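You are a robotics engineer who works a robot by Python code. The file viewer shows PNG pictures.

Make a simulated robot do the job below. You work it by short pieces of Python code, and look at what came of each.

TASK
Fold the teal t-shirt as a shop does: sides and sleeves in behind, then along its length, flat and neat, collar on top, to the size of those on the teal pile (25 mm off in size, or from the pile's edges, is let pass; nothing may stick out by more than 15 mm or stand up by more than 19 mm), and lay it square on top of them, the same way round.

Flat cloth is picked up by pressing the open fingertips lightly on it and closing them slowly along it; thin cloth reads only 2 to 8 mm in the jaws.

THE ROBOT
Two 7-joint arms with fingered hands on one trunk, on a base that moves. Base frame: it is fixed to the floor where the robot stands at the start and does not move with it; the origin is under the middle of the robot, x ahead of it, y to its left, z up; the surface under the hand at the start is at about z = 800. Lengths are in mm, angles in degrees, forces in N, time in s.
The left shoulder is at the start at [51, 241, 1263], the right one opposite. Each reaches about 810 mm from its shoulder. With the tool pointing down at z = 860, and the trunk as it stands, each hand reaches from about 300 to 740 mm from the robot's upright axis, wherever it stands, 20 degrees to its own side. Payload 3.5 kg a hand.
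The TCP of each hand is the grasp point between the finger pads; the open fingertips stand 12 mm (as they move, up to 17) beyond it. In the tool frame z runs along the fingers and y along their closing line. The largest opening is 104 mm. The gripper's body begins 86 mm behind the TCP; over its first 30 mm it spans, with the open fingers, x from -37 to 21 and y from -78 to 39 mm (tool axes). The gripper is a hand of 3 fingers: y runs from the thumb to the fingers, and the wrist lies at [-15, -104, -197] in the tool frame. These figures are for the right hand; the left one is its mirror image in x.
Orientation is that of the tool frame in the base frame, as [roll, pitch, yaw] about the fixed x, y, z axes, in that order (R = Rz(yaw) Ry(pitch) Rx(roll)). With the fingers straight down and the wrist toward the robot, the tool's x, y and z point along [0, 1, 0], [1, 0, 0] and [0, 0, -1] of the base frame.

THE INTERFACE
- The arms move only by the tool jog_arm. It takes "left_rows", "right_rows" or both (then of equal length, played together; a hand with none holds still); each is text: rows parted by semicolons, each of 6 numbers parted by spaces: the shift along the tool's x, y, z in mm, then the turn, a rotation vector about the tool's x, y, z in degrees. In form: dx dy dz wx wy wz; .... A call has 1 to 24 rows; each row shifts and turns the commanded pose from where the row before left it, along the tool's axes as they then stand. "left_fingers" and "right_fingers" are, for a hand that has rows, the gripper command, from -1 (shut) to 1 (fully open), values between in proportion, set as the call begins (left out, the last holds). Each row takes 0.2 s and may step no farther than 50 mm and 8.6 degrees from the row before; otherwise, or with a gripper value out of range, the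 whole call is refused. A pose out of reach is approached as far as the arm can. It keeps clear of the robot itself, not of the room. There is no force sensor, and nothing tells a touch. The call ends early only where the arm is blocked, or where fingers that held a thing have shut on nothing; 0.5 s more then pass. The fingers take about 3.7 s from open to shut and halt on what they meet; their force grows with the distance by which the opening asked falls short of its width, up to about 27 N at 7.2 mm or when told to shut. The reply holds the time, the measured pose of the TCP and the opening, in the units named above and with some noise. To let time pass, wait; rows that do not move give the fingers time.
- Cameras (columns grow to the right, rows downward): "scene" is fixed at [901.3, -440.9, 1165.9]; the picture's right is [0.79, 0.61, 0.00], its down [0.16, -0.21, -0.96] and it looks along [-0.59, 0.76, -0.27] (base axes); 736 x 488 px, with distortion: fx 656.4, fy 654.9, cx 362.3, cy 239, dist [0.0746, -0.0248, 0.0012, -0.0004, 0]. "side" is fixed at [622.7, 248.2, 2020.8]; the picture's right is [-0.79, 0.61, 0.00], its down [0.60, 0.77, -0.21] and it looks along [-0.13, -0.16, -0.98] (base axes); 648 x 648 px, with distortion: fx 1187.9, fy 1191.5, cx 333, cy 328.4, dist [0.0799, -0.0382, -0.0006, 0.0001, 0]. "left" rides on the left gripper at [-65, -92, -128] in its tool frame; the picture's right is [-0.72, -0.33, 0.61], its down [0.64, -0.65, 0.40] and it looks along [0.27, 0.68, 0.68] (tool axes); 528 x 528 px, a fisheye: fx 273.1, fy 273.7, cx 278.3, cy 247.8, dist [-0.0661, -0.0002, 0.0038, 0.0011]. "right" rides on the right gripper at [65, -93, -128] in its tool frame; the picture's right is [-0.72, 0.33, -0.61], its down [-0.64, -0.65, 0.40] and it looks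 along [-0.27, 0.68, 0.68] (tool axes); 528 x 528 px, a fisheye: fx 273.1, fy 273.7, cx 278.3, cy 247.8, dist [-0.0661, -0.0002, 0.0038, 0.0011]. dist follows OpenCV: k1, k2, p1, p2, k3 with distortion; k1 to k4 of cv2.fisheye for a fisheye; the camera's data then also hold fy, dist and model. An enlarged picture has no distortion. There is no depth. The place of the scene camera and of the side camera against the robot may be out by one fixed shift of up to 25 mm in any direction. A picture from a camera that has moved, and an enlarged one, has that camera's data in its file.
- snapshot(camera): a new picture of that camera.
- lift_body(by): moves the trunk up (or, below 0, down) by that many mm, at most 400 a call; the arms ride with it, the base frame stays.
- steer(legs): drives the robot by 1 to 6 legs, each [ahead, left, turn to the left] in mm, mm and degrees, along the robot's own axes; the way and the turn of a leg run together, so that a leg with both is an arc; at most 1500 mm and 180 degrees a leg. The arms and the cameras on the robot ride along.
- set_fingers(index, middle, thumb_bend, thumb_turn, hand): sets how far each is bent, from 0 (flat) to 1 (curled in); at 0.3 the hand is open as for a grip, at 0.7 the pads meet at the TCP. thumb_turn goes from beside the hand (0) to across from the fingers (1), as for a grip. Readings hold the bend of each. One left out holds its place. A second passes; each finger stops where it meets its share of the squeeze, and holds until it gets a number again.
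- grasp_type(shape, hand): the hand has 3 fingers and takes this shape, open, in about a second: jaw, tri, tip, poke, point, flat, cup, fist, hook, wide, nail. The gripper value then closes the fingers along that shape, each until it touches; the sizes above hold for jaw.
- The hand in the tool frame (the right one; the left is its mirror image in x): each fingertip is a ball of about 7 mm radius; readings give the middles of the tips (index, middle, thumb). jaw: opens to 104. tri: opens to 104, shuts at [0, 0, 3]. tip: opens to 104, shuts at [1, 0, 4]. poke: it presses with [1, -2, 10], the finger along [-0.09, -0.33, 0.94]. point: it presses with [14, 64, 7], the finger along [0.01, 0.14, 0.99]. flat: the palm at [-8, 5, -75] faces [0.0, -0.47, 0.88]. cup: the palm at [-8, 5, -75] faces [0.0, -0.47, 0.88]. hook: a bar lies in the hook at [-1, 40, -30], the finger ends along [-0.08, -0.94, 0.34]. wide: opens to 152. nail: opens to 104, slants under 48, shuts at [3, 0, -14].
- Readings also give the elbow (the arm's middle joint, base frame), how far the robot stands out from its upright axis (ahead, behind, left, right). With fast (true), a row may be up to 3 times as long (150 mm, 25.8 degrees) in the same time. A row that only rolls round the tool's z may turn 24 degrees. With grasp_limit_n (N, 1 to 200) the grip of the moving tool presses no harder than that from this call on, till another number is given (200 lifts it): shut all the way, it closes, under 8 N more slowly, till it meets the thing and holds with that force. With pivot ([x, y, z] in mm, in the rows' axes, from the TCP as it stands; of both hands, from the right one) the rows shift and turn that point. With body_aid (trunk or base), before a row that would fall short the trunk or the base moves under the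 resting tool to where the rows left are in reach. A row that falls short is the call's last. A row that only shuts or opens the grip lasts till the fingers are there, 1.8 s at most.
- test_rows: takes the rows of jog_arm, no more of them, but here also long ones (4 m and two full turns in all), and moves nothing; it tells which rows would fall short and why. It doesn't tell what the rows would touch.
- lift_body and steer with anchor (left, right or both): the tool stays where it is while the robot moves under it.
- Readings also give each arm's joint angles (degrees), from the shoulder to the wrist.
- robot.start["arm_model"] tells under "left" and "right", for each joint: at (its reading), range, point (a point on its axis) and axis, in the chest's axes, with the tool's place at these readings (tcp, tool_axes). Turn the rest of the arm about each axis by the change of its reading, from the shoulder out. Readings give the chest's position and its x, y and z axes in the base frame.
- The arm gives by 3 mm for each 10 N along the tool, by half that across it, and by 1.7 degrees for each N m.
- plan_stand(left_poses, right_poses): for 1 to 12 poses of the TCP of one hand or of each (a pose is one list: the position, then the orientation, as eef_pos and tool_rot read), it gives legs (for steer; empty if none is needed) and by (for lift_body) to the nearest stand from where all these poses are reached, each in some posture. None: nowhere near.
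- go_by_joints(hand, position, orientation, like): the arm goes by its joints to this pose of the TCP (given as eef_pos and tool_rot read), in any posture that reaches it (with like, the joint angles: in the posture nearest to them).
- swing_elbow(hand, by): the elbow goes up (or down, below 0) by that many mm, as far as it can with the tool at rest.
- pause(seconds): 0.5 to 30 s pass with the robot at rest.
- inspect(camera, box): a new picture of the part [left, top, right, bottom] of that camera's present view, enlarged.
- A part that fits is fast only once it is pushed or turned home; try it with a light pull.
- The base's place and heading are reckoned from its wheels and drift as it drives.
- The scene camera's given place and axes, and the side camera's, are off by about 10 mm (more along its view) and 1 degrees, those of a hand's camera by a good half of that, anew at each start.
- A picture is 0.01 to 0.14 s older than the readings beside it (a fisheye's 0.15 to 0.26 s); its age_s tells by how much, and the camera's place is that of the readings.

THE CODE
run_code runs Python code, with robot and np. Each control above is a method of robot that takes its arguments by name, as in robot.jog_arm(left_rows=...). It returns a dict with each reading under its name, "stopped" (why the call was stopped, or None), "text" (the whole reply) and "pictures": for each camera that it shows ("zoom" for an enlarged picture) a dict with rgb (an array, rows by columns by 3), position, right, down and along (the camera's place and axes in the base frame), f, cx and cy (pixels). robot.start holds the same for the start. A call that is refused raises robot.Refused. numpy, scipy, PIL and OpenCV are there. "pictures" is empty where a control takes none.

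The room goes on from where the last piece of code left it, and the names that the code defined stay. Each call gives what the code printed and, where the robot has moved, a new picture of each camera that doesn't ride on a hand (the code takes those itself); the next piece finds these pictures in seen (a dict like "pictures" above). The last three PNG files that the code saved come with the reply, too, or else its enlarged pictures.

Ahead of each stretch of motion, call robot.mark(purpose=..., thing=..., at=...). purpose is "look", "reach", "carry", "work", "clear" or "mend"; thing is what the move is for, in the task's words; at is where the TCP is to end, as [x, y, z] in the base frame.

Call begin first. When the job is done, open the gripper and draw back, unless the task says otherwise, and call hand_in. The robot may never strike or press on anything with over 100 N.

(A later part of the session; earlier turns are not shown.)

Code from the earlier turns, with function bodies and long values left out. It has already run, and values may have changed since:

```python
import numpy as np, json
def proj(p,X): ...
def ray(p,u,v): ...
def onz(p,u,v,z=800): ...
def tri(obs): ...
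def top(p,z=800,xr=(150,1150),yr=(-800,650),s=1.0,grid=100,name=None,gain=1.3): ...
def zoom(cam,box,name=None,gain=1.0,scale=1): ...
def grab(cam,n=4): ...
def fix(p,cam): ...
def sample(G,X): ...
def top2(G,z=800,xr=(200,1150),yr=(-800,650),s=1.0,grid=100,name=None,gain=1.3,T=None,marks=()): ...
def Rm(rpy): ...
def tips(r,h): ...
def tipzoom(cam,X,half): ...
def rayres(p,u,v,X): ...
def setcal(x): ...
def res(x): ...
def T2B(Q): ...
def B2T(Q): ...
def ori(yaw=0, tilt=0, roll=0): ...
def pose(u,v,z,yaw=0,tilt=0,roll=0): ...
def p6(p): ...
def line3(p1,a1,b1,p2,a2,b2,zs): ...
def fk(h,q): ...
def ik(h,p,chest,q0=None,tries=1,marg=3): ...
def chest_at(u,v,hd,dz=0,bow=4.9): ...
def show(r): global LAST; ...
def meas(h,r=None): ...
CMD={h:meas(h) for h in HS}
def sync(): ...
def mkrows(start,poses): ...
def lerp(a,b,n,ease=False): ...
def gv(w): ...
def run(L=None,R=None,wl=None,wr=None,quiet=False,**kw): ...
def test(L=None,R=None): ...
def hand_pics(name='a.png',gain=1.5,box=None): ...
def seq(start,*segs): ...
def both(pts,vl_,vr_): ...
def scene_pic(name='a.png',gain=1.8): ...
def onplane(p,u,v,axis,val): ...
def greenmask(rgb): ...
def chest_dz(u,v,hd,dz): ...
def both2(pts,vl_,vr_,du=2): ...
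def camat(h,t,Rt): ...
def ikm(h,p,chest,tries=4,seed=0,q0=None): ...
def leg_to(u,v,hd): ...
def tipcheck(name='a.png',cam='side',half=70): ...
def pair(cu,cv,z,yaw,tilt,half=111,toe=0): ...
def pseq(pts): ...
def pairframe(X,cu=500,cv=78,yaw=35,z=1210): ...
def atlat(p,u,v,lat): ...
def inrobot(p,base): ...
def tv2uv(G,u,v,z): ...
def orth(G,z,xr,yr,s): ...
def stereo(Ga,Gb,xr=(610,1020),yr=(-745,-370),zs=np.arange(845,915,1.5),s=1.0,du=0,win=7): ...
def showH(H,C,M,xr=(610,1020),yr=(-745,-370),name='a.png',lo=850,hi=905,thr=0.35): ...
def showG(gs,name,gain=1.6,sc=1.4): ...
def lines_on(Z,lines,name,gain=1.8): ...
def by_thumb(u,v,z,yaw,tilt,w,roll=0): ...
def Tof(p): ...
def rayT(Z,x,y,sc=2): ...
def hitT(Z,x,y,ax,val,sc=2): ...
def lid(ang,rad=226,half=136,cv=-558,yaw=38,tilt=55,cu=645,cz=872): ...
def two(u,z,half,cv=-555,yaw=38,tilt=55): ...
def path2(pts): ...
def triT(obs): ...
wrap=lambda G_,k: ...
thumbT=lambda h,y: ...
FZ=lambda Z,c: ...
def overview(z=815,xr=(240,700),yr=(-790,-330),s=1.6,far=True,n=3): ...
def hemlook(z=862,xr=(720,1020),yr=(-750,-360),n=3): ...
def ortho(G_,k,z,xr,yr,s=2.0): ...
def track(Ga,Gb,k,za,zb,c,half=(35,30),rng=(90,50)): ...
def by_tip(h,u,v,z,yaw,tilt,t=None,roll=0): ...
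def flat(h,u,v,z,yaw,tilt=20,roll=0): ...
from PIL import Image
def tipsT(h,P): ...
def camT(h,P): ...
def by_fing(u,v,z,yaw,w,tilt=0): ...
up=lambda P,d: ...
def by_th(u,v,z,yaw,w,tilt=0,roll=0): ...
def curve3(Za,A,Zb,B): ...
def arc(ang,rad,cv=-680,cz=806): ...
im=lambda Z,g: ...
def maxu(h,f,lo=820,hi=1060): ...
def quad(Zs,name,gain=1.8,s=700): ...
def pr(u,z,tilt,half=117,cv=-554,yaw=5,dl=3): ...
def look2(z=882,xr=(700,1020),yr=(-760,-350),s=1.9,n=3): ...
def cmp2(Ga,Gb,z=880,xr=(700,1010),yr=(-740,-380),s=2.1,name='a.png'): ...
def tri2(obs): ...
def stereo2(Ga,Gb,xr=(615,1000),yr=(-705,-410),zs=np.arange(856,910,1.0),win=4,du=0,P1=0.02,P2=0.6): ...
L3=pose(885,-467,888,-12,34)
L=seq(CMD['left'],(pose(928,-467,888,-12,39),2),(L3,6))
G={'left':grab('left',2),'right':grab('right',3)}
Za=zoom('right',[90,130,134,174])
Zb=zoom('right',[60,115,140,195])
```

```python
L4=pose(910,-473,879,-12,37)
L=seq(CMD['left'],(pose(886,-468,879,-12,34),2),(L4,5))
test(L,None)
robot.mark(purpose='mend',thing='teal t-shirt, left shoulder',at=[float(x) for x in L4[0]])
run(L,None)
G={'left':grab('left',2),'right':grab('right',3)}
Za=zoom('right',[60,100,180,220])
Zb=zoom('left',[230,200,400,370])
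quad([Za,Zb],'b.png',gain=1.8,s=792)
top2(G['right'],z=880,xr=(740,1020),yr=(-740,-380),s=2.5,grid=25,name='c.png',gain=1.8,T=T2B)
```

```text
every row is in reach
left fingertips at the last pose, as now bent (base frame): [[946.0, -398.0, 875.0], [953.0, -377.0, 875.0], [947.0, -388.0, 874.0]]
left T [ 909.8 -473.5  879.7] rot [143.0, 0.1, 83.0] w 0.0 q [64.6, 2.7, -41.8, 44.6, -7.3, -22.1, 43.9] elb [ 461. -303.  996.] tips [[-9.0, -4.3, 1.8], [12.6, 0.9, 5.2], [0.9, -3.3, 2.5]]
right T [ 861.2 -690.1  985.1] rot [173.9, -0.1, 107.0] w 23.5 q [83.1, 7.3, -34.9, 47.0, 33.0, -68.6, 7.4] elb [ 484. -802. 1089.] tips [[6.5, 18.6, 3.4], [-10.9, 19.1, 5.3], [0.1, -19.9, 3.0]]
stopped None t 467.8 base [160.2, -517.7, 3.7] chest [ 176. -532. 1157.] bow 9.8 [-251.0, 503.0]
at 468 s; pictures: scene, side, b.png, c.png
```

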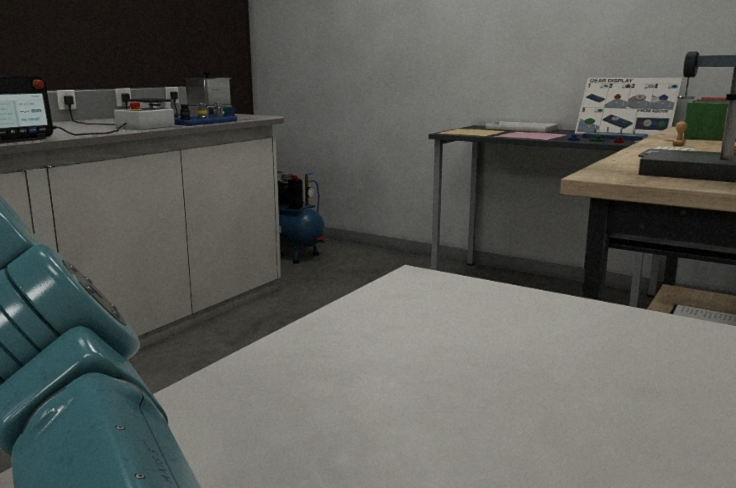

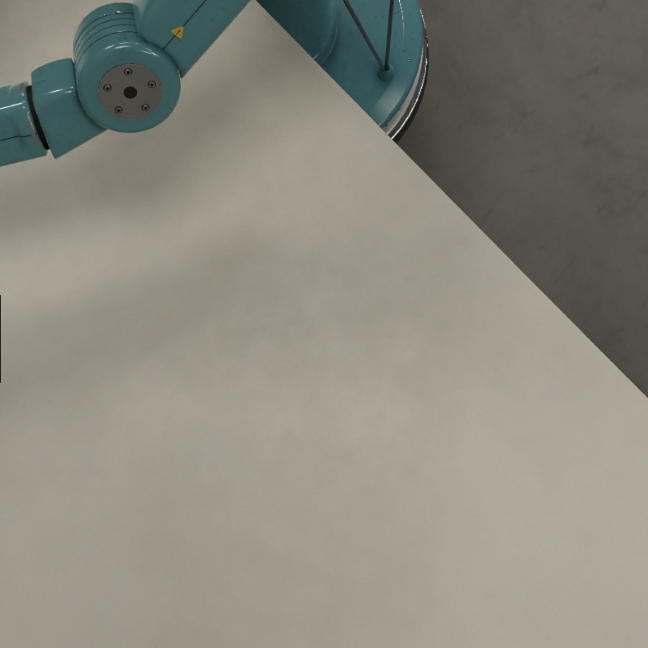

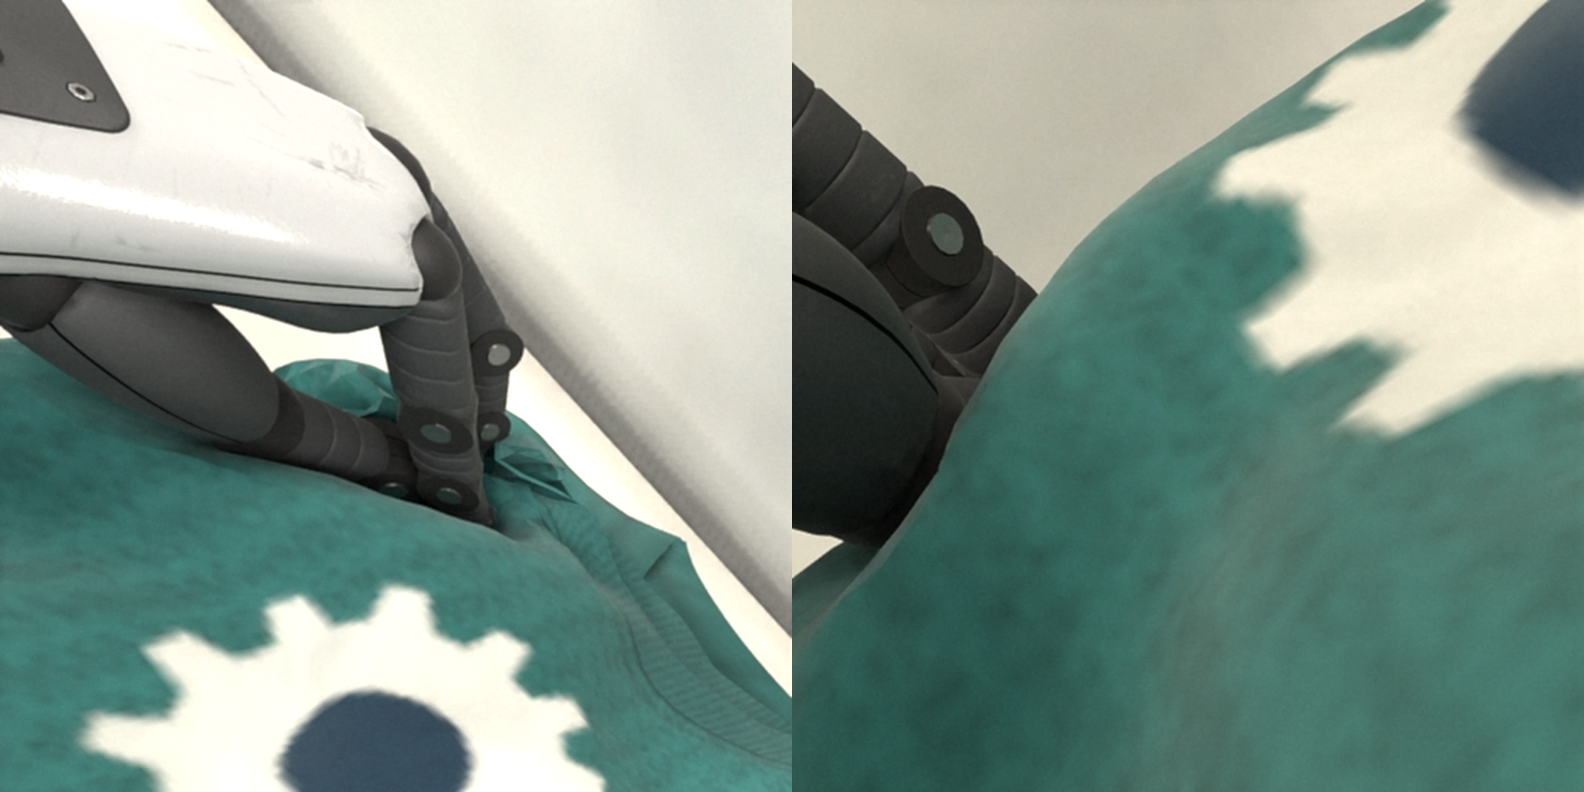

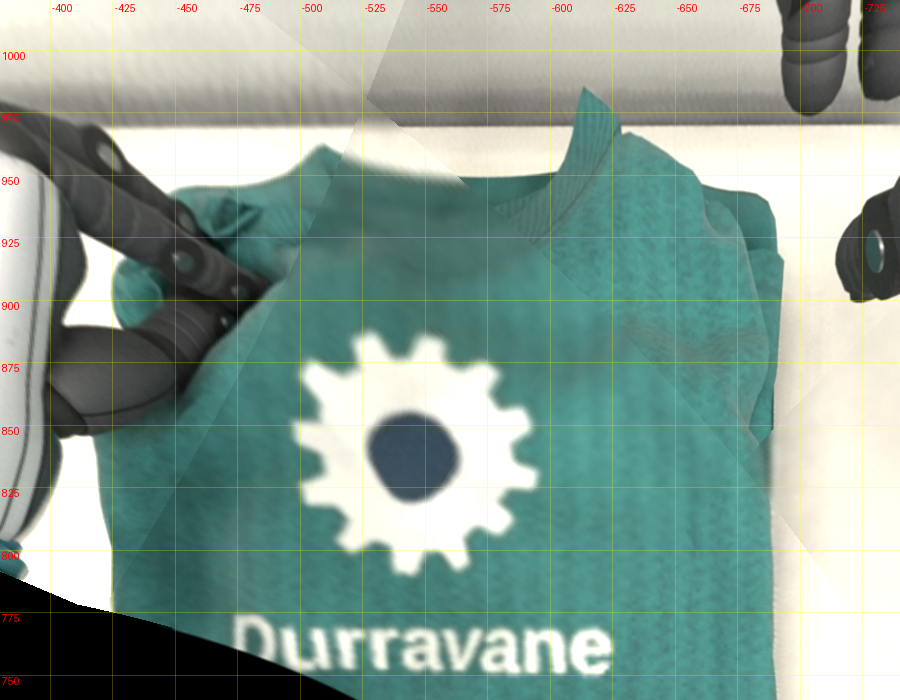

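```python
Za=zoom('right',[108,145,152,189])
Zb=zoom('right',[80,130,130,180])
quad([Za,Zb],'b.png',gain=2.2,s=792)
for p in [(300,380),(480,350)]:
    print(hitT(Za,p[0],p[1],2,882,1.5))
```

```text
[ 916. -491.  882.]
[ 934. -491.  882.]
at 468 s; pictures: b.png
```

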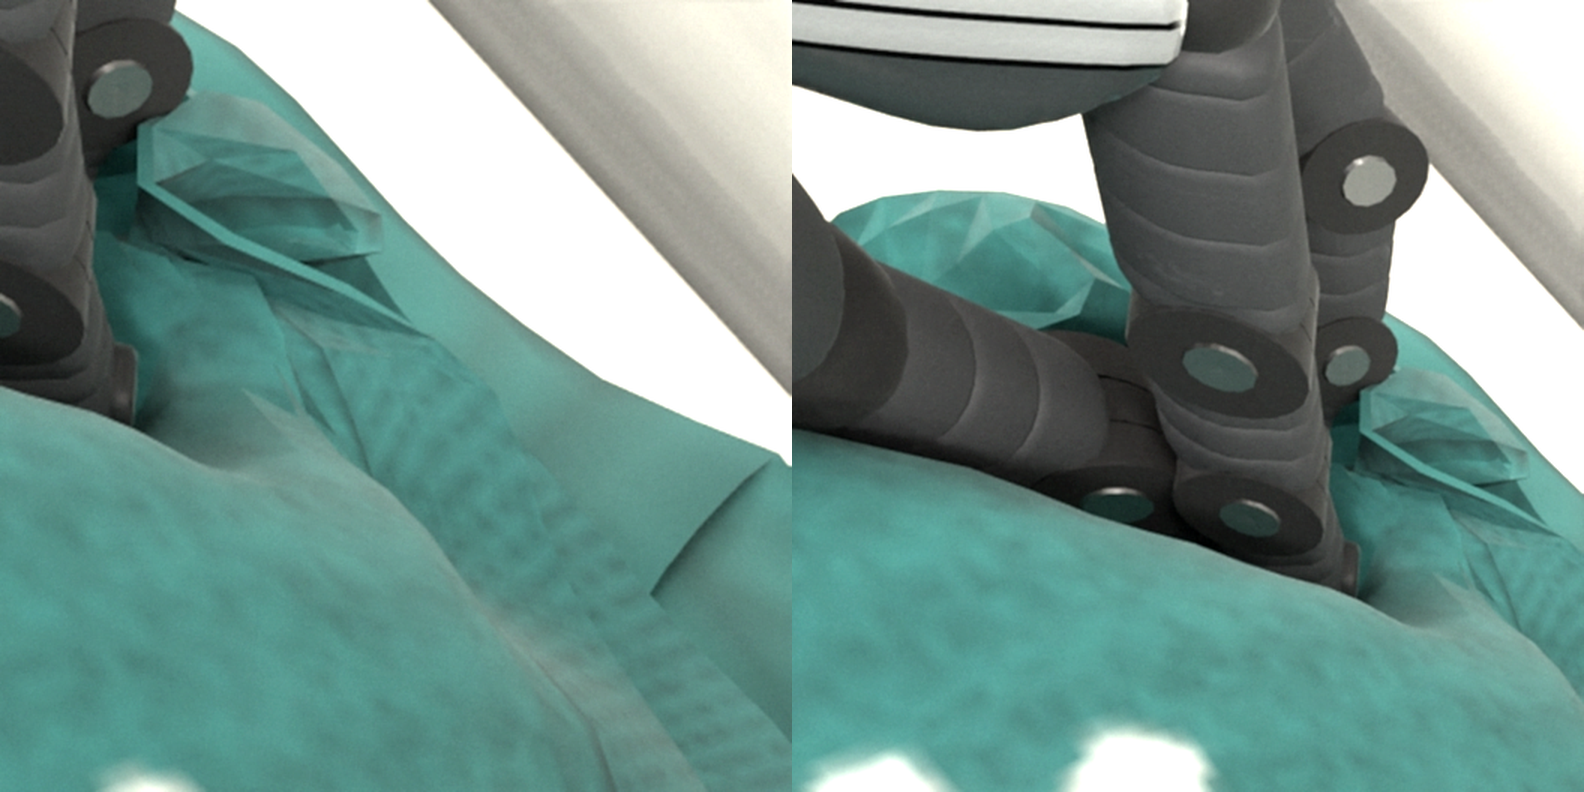

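```python
L5=pose(932,-474,878,-12,39)
L=seq(CMD['left'],(L5,5))
test(L,None)
robot.mark(purpose='mend',thing='teal t-shirt, left shoulder',at=[float(x) for x in L5[0]])
run(L,None)
G={'left':grab('left',2),'right':grab('right',3)}
Za=zoom('right',[70,105,190,225])
Zb=zoom('right',[110,140,165,195])
quad([Za,Zb],'b.png',gain=2.0,s=792)
top2(G['right'],z=880,xr=(740,1020),yr=(-740,-380),s=2.5,grid=25,name='c.png',gain=1.8,T=T2B)
```

```text
every row is in reach
left fingertips at the last pose, as now bent (base frame): [[968.0, -397.0, 874.0], [975.0, -376.0, 874.0], [970.0, -387.0, 873.0]]
left T [ 932.1 -475.   878.4] rot [141.0, -0.2, 83.0] w 0.0 q [70.7, -4.7, -34.3, 24.4, -20.4, -9.6, 49.3] elb [ 473. -339. 1028.] tips [[-9.0, -4.3, 1.8], [12.6, 0.9, 5.2], [0.9, -3.3, 2.5]]
right T [ 861.2 -690.2  985.2] rot [173.9, -0.1, 107.0] w 23.5 q [83.1, 7.3, -34.9, 47.0, 33.0, -68.6, 7.4] elb [ 484. -802. 1089.] tips [[6.5, 18.6, 3.4], [-10.9, 19.1, 5.3], [0.1, -19.9, 3.0]]
stopped None t 469.2 base [160.2, -517.7, 3.7] chest [ 175. -532. 1157.] bow 9.8 [-251.0, 503.0]
at 469 s; pictures: scene, side, b.png, c.png
```

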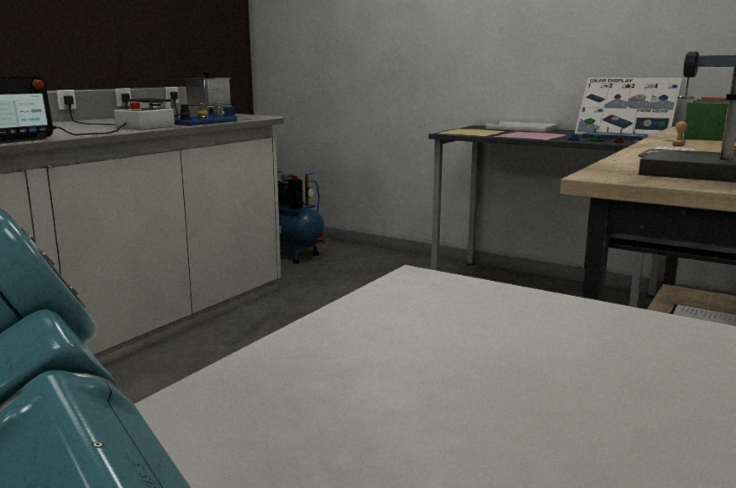

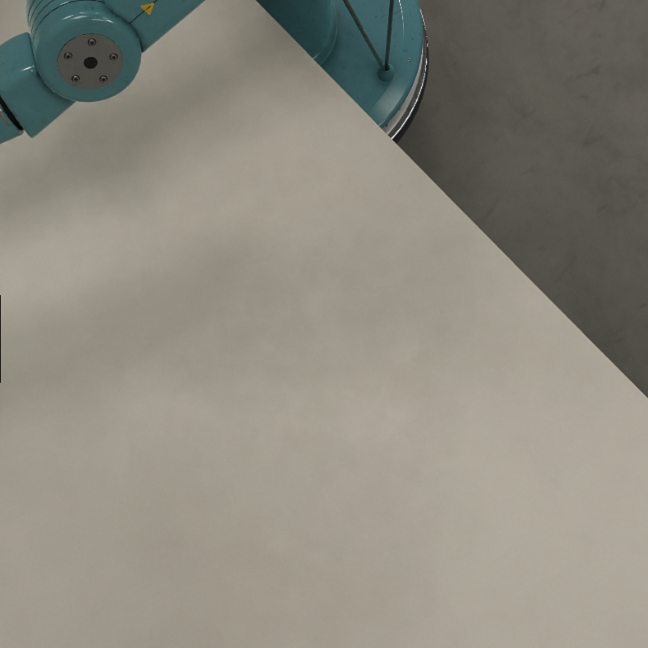

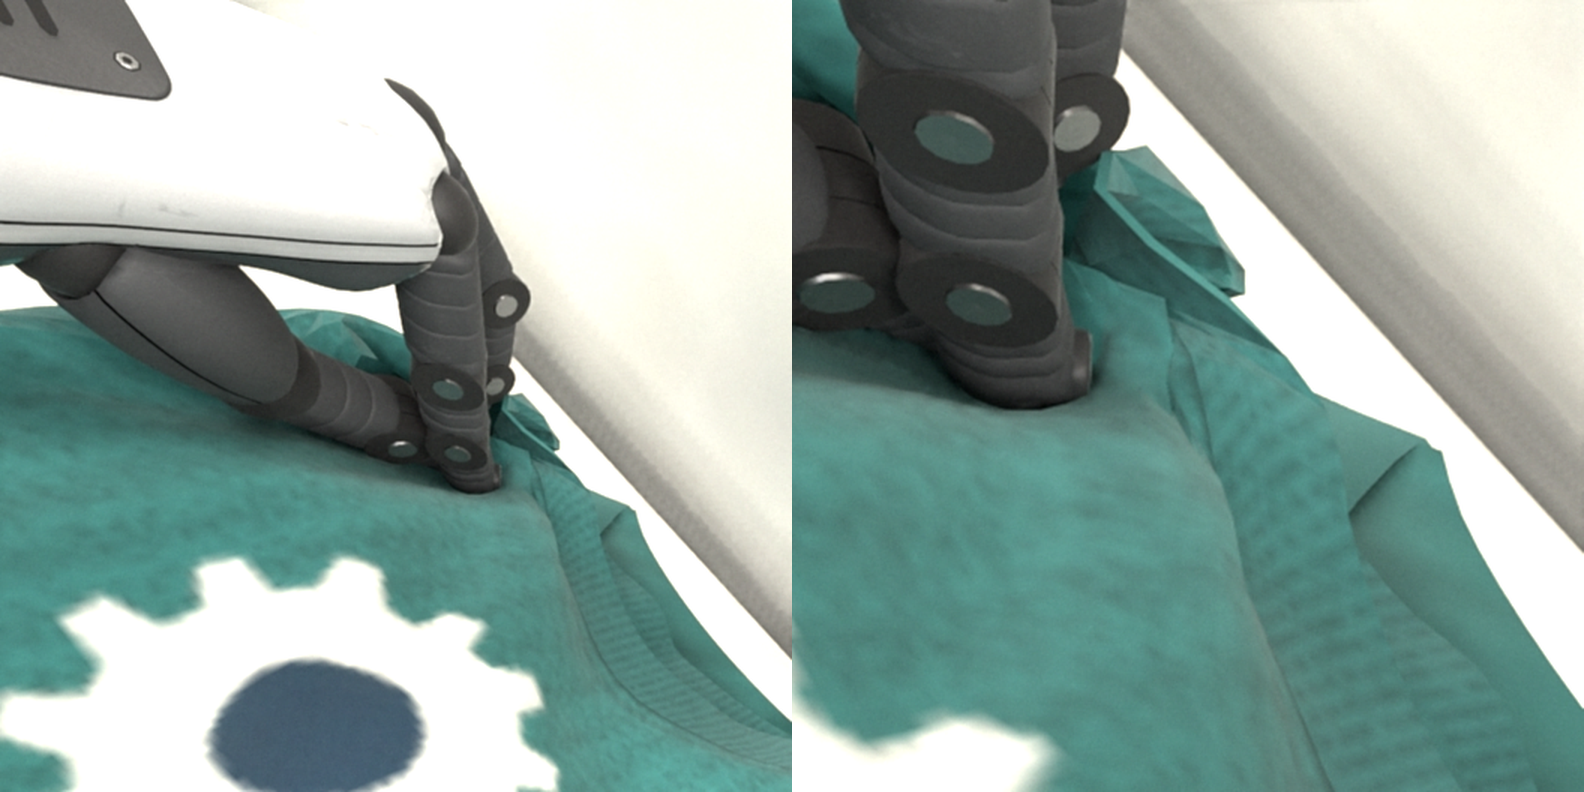

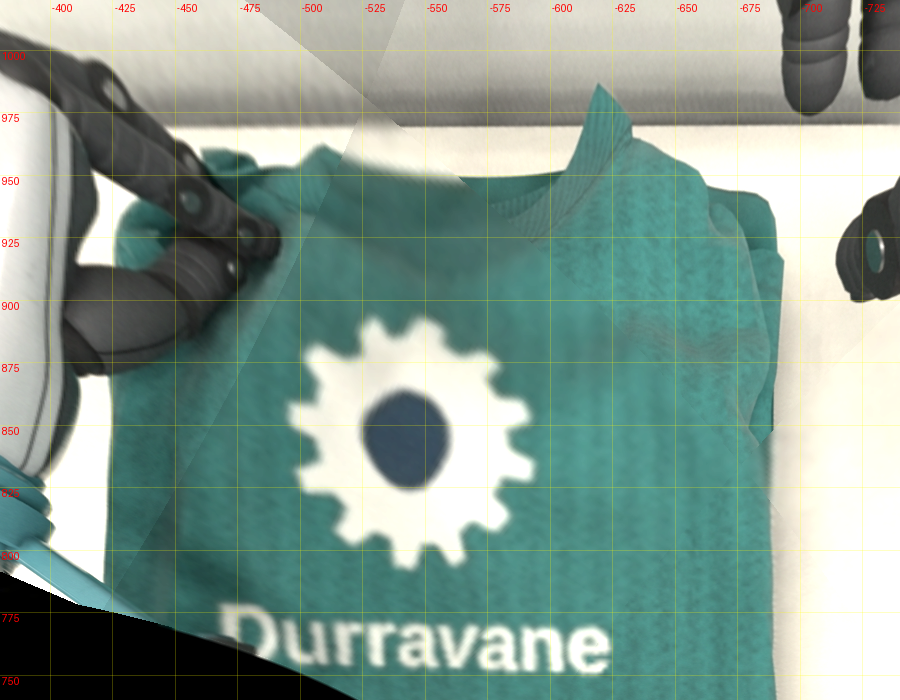

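```python
robot.mark(purpose='clear',thing='teal t-shirt, left shoulder',at=[float(x) for x in pose(930,-472,905,-12,39)[0]])
L=seq(CMD['left'],(pose(932,-474,880,-12,39),2),(pose(932,-473,886,-12,39),4))
run(L,None,wl=30)
Za=zoom('right',[70,105,190,225])
Zb=zoom('right',[110,140,165,195])
quad([Za,Zb],'b.png',gain=2.0,s=792)
```

```text
left T [ 931.6 -474.3  885.6] rot [141.0, -0.2, 83.0] w 22.3 q [72.2, -0.5, -50.2, 29.1, -16.4, -13.5, 61.6] elb [ 476. -323. 1030.] tips [[-5.9, 15.0, 2.7], [10.7, 17.4, 3.1], [-1.5, -16.3, 2.6]]
right T [ 861.4 -690.   985.3] rot [173.9, -0.1, 107.0] w 23.5 q [83.1, 7.3, -34.9, 47.0, 33.0, -68.6, 7.4] elb [ 484. -802. 1089.] tips [[6.5, 18.6, 3.4], [-10.9, 19.1, 5.3], [0.1, -19.9, 3.0]]
stopped None t 471.5 base [160.2, -517.7, 3.7] chest [ 176. -531. 1157.] bow 9.8 [-251.0, 503.0]
at 472 s; pictures: scene, side, b.png
```

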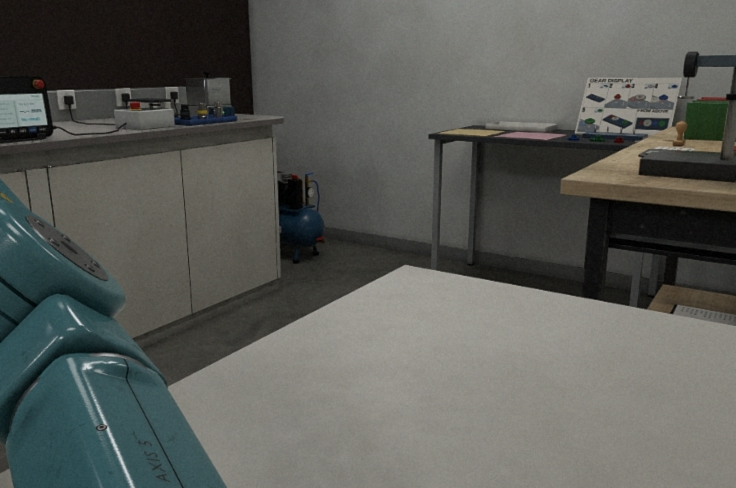

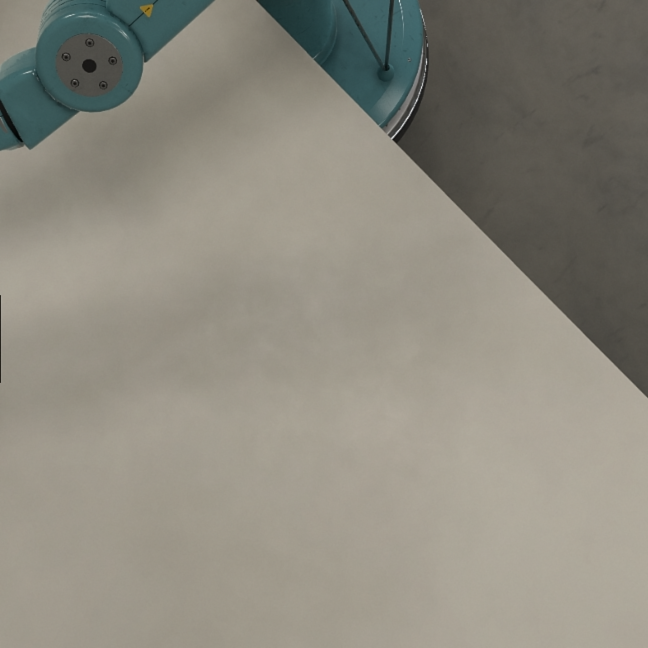

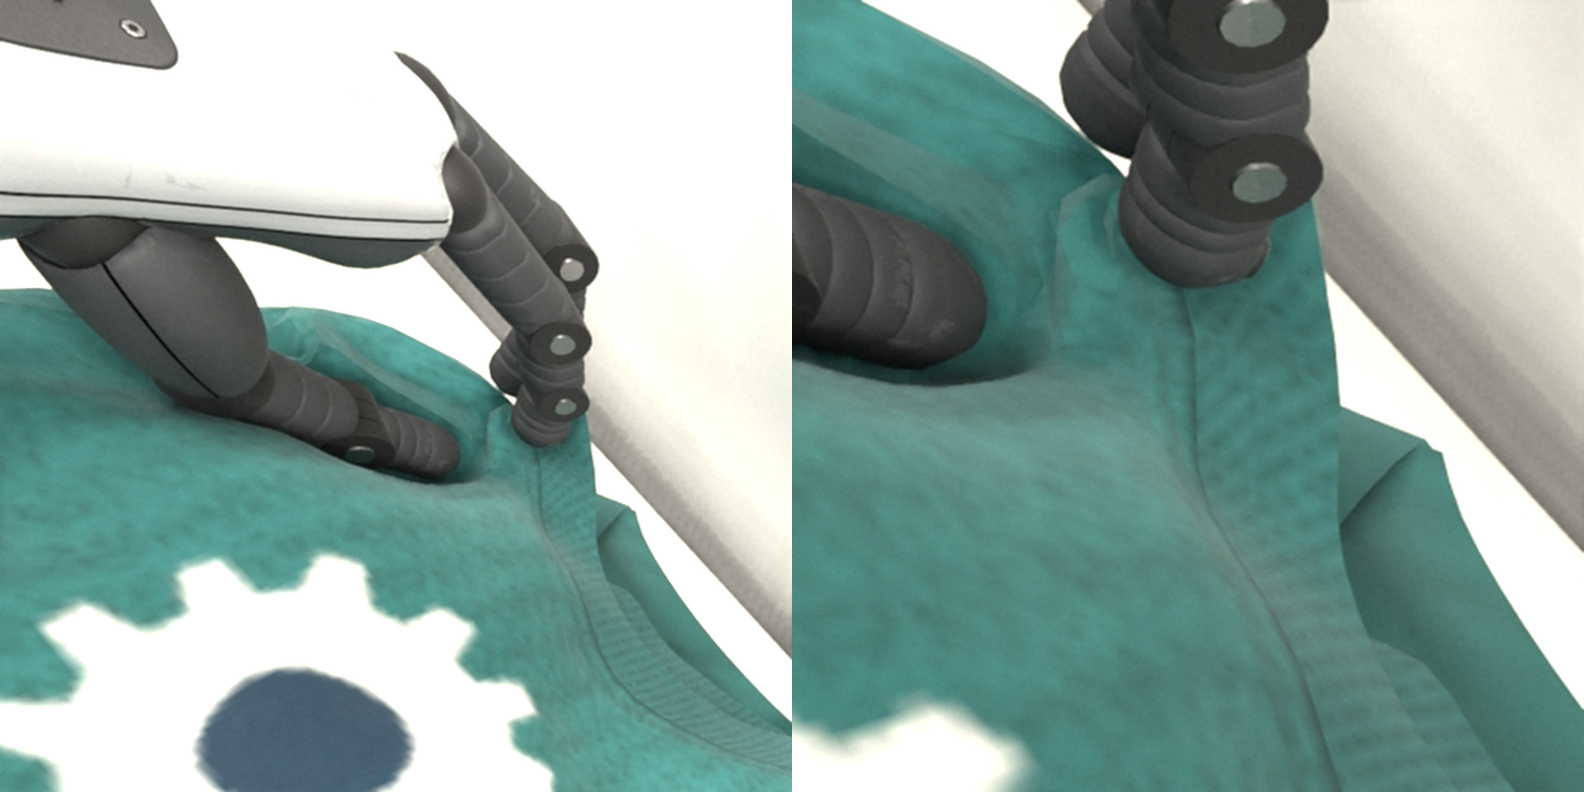

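```python
PL=pose(760,-400,965,-3,3); PR=pose(760,-714,965,3,3)
L=seq(CMD['left'],(pose(930,-473,900,-12,39),2),(pose(915,-468,935,-11,34),2),(pose(860,-440,965,-8,20),3),(PL,4))
R=seq(CMD['right'],(CMD['right'],4),(PR,7))
test(L,R)
robot.mark(purpose='clear',thing='teal t-shirt',at=[float(x) for x in PL[0]])
run(L,R)
G={'left':grab('left',4),'right':grab('right',4)}
showG([G],'a.png',gain=1.6,sc=1.5)
Image.fromarray(np.hstack([np.array(top2(G[k],z=880,xr=(600,1020),yr=(-730,-390),s=2.2,grid=25,T=T2B,name=None,gain=1.8)) for k in ['left','right']])).save('b.png')
xr=(615,1000);yr=(-705,-410)
H,C,M=stereo2(G['left'],G['right'],xr,yr,np.arange(856,915,1.0),du=2)
showH(H,C,M,xr,yr,'c.png',lo=865,hi=905,thr=0.5)
```

```text
every row is in reach
left fingertips at the last pose, as now bent (base frame): [[808.0, -336.0, 963.0], [809.0, -318.0, 963.0], [777.0, -332.0, 962.0]]
right fingertips at the last pose, as now bent (base frame): [[840.0, -634.0, 962.0], [842.0, -651.0, 962.0], [802.0, -646.0, 961.0]]
left T [ 759.6 -400.5  965. ] rot [176.8, -0.1, 92.1] w 29.8 q [77.0, 26.6, -55.3, 89.6, 37.7, -84.9, 45.8] elb [ 468. -184. 1060.] tips [[-5.3, 22.1, 3.9], [11.2, 21.6, 3.6], [0.0, -22.8, 3.4]]
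right T [ 760.2 -714.8  964.6] rot [176.8, -0.1, 98.1] w 23.5 q [66.9, 20.4, -35.6, 87.8, 28.6, -89.0, 28.8] elb [ 442. -868. 1017.] tips [[6.5, 18.6, 3.4], [-10.9, 19.1, 5.3], [0.1, -19.9, 3.0]]
stopped None t 474.2 base [160.2, -517.7, 3.7] chest [ 176. -532. 1157.] bow 9.8 [-251.0, 503.0]
at 474 s; pictures: scene, side, a.png, b.png, c.png
```

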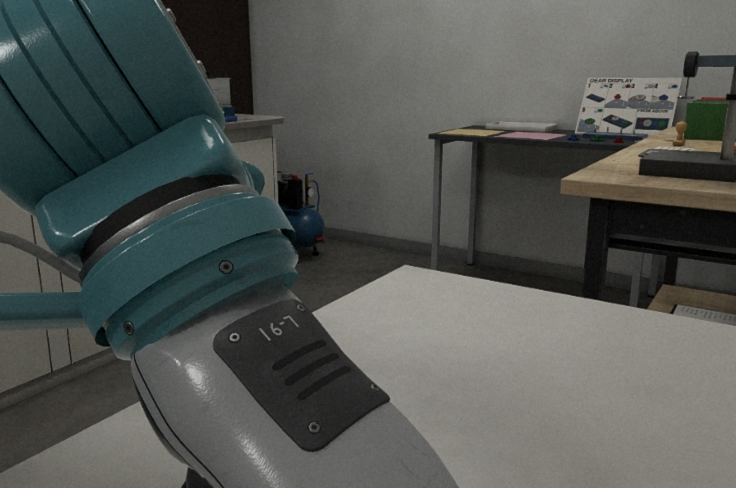

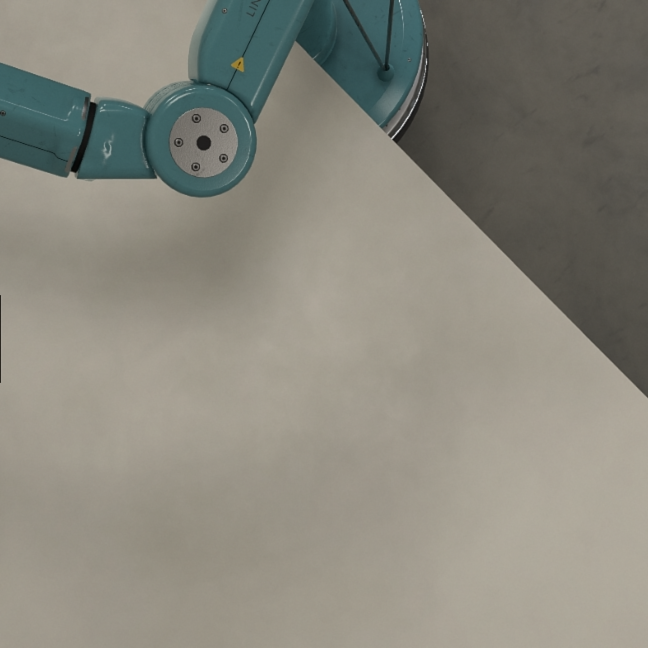

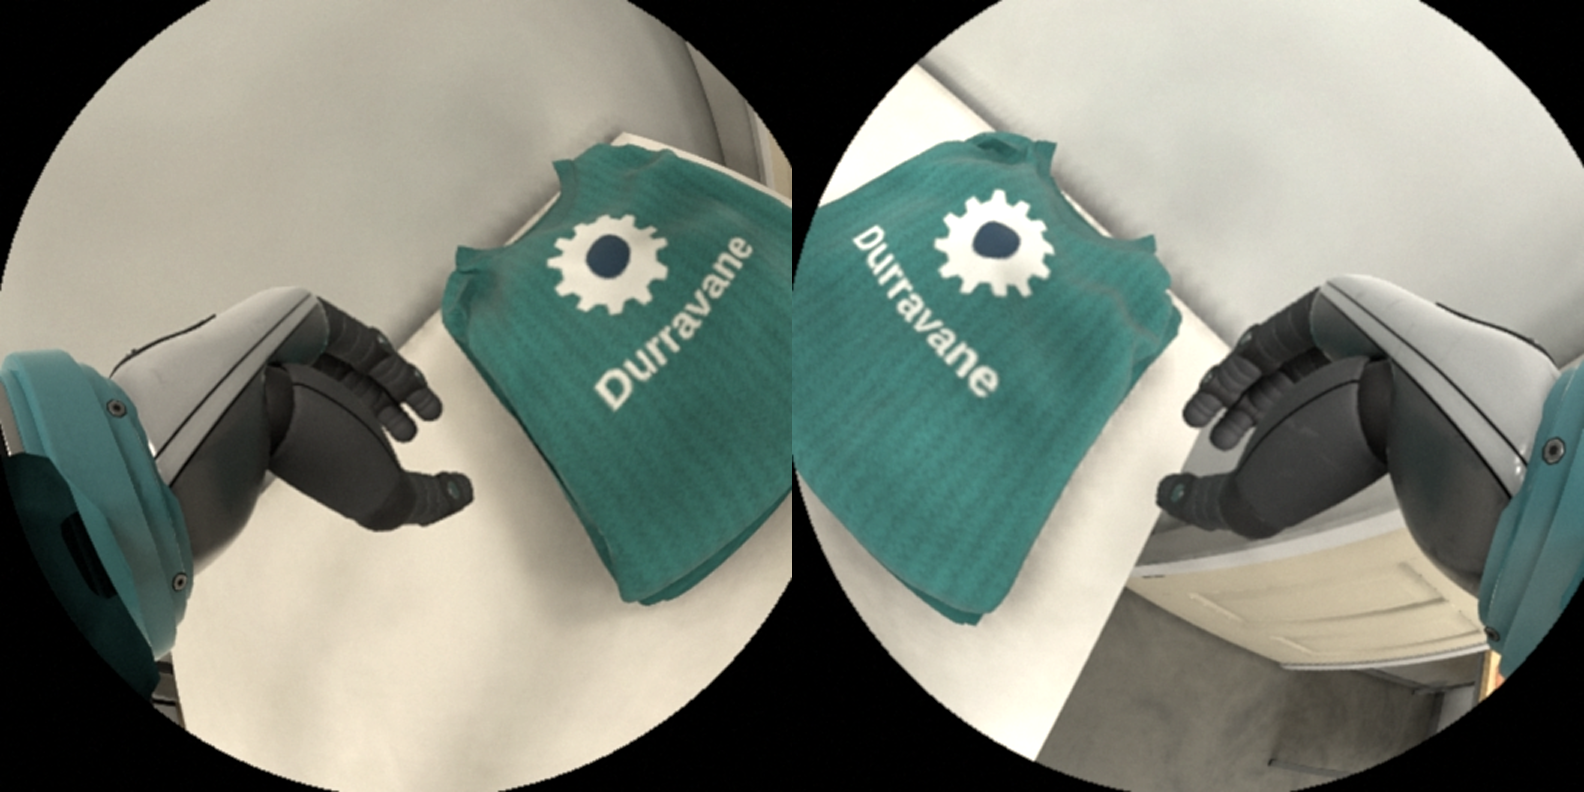

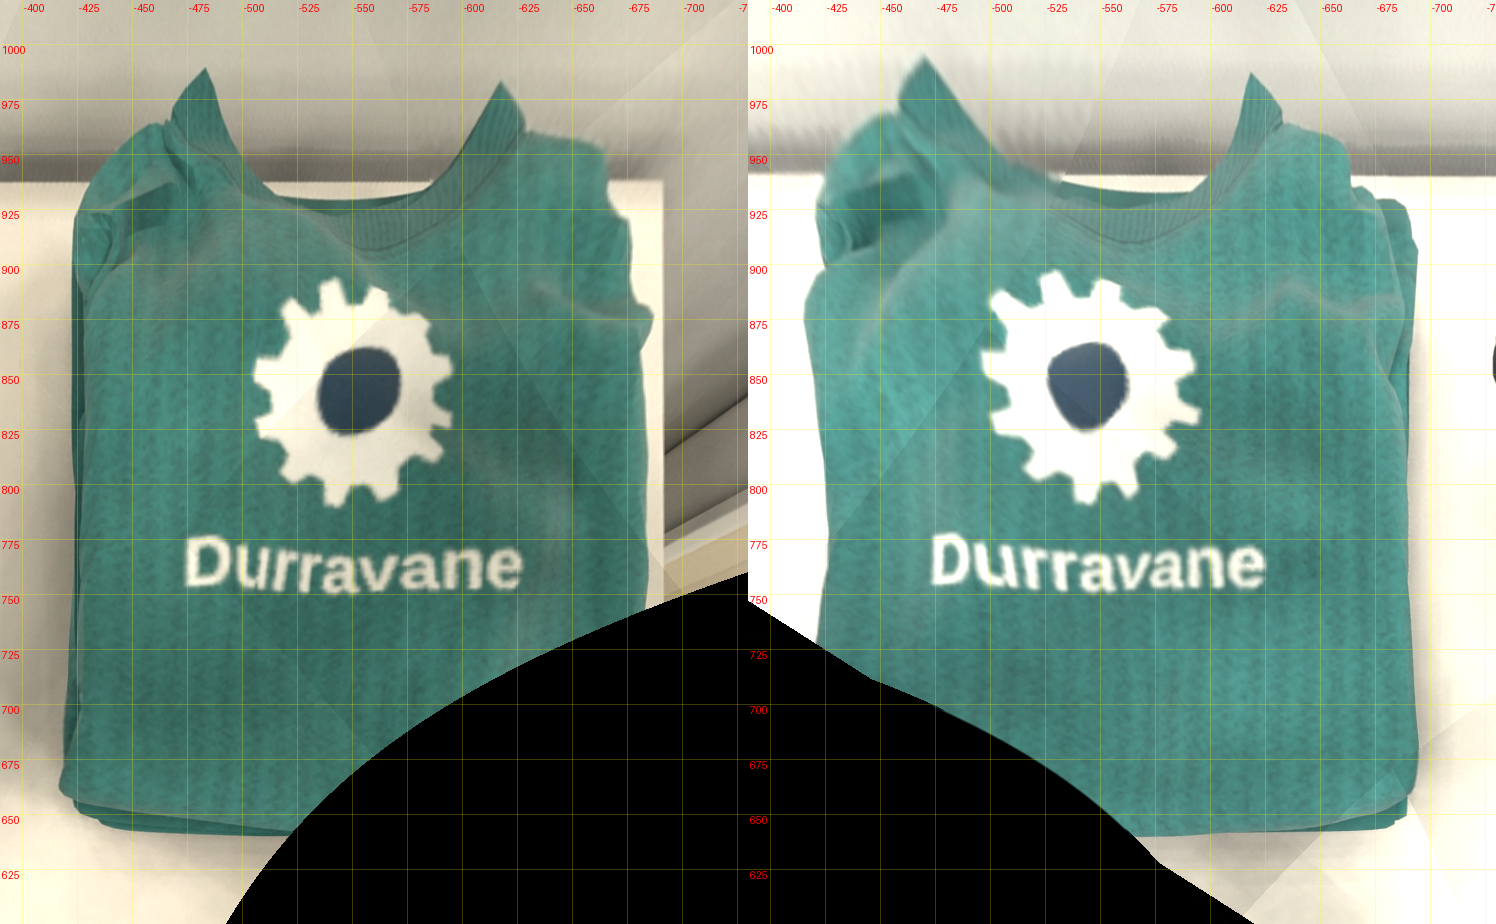

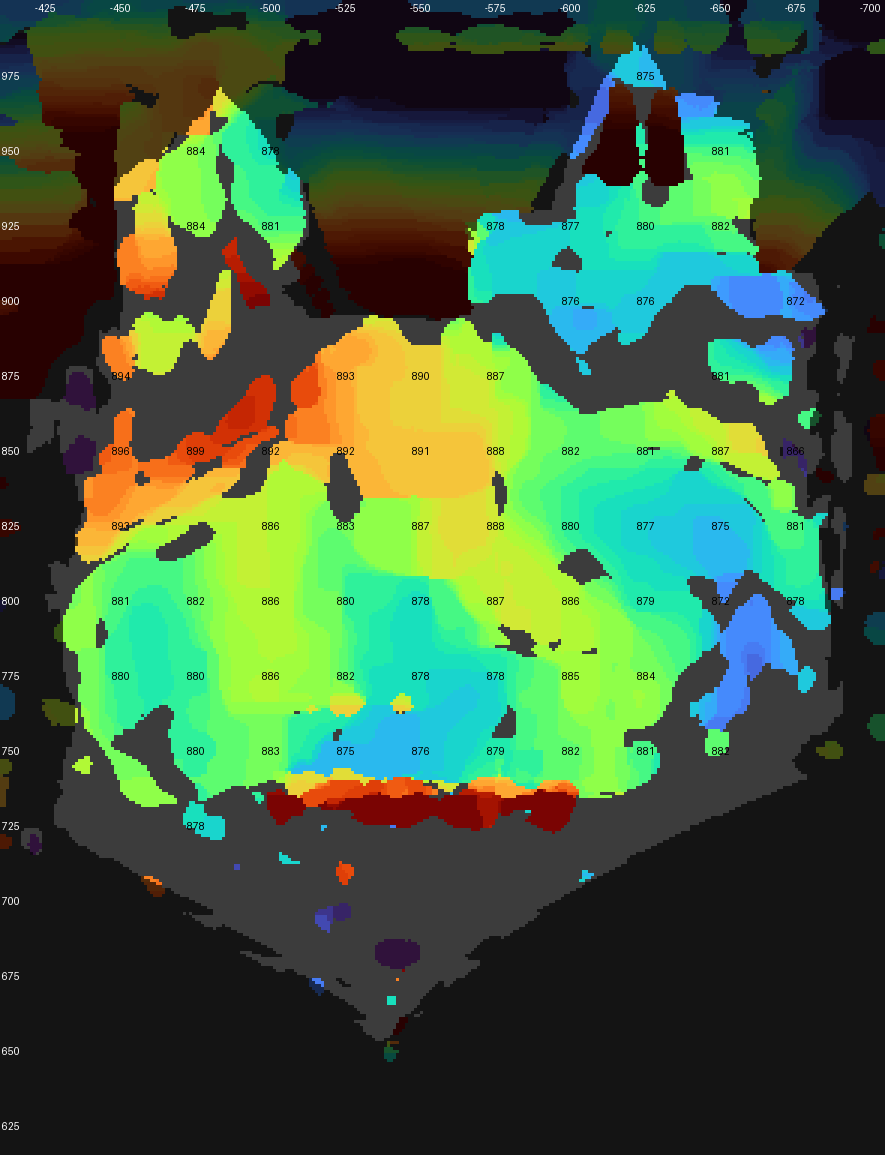

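```python
Za=zoom('left',[280,140,390,280])
Zb=zoom('right',[70,70,200,170])
quad([Za,Zb],'a.png',gain=1.8,s=792)
Zc=zoom('left',[350,80,480,180])
Zd=zoom('right',[170,140,280,290])
quad([Zc,Zd],'b.png',gain=1.8,s=792)
Ze=zoom('left',[300,250,450,420])
Zf=zoom('right',[80,270,230,430])
quad([Ze,Zf],'c.png',gain=1.8,s=792)
```

```text
at 474 s; pictures: a.png, b.png, c.png
```

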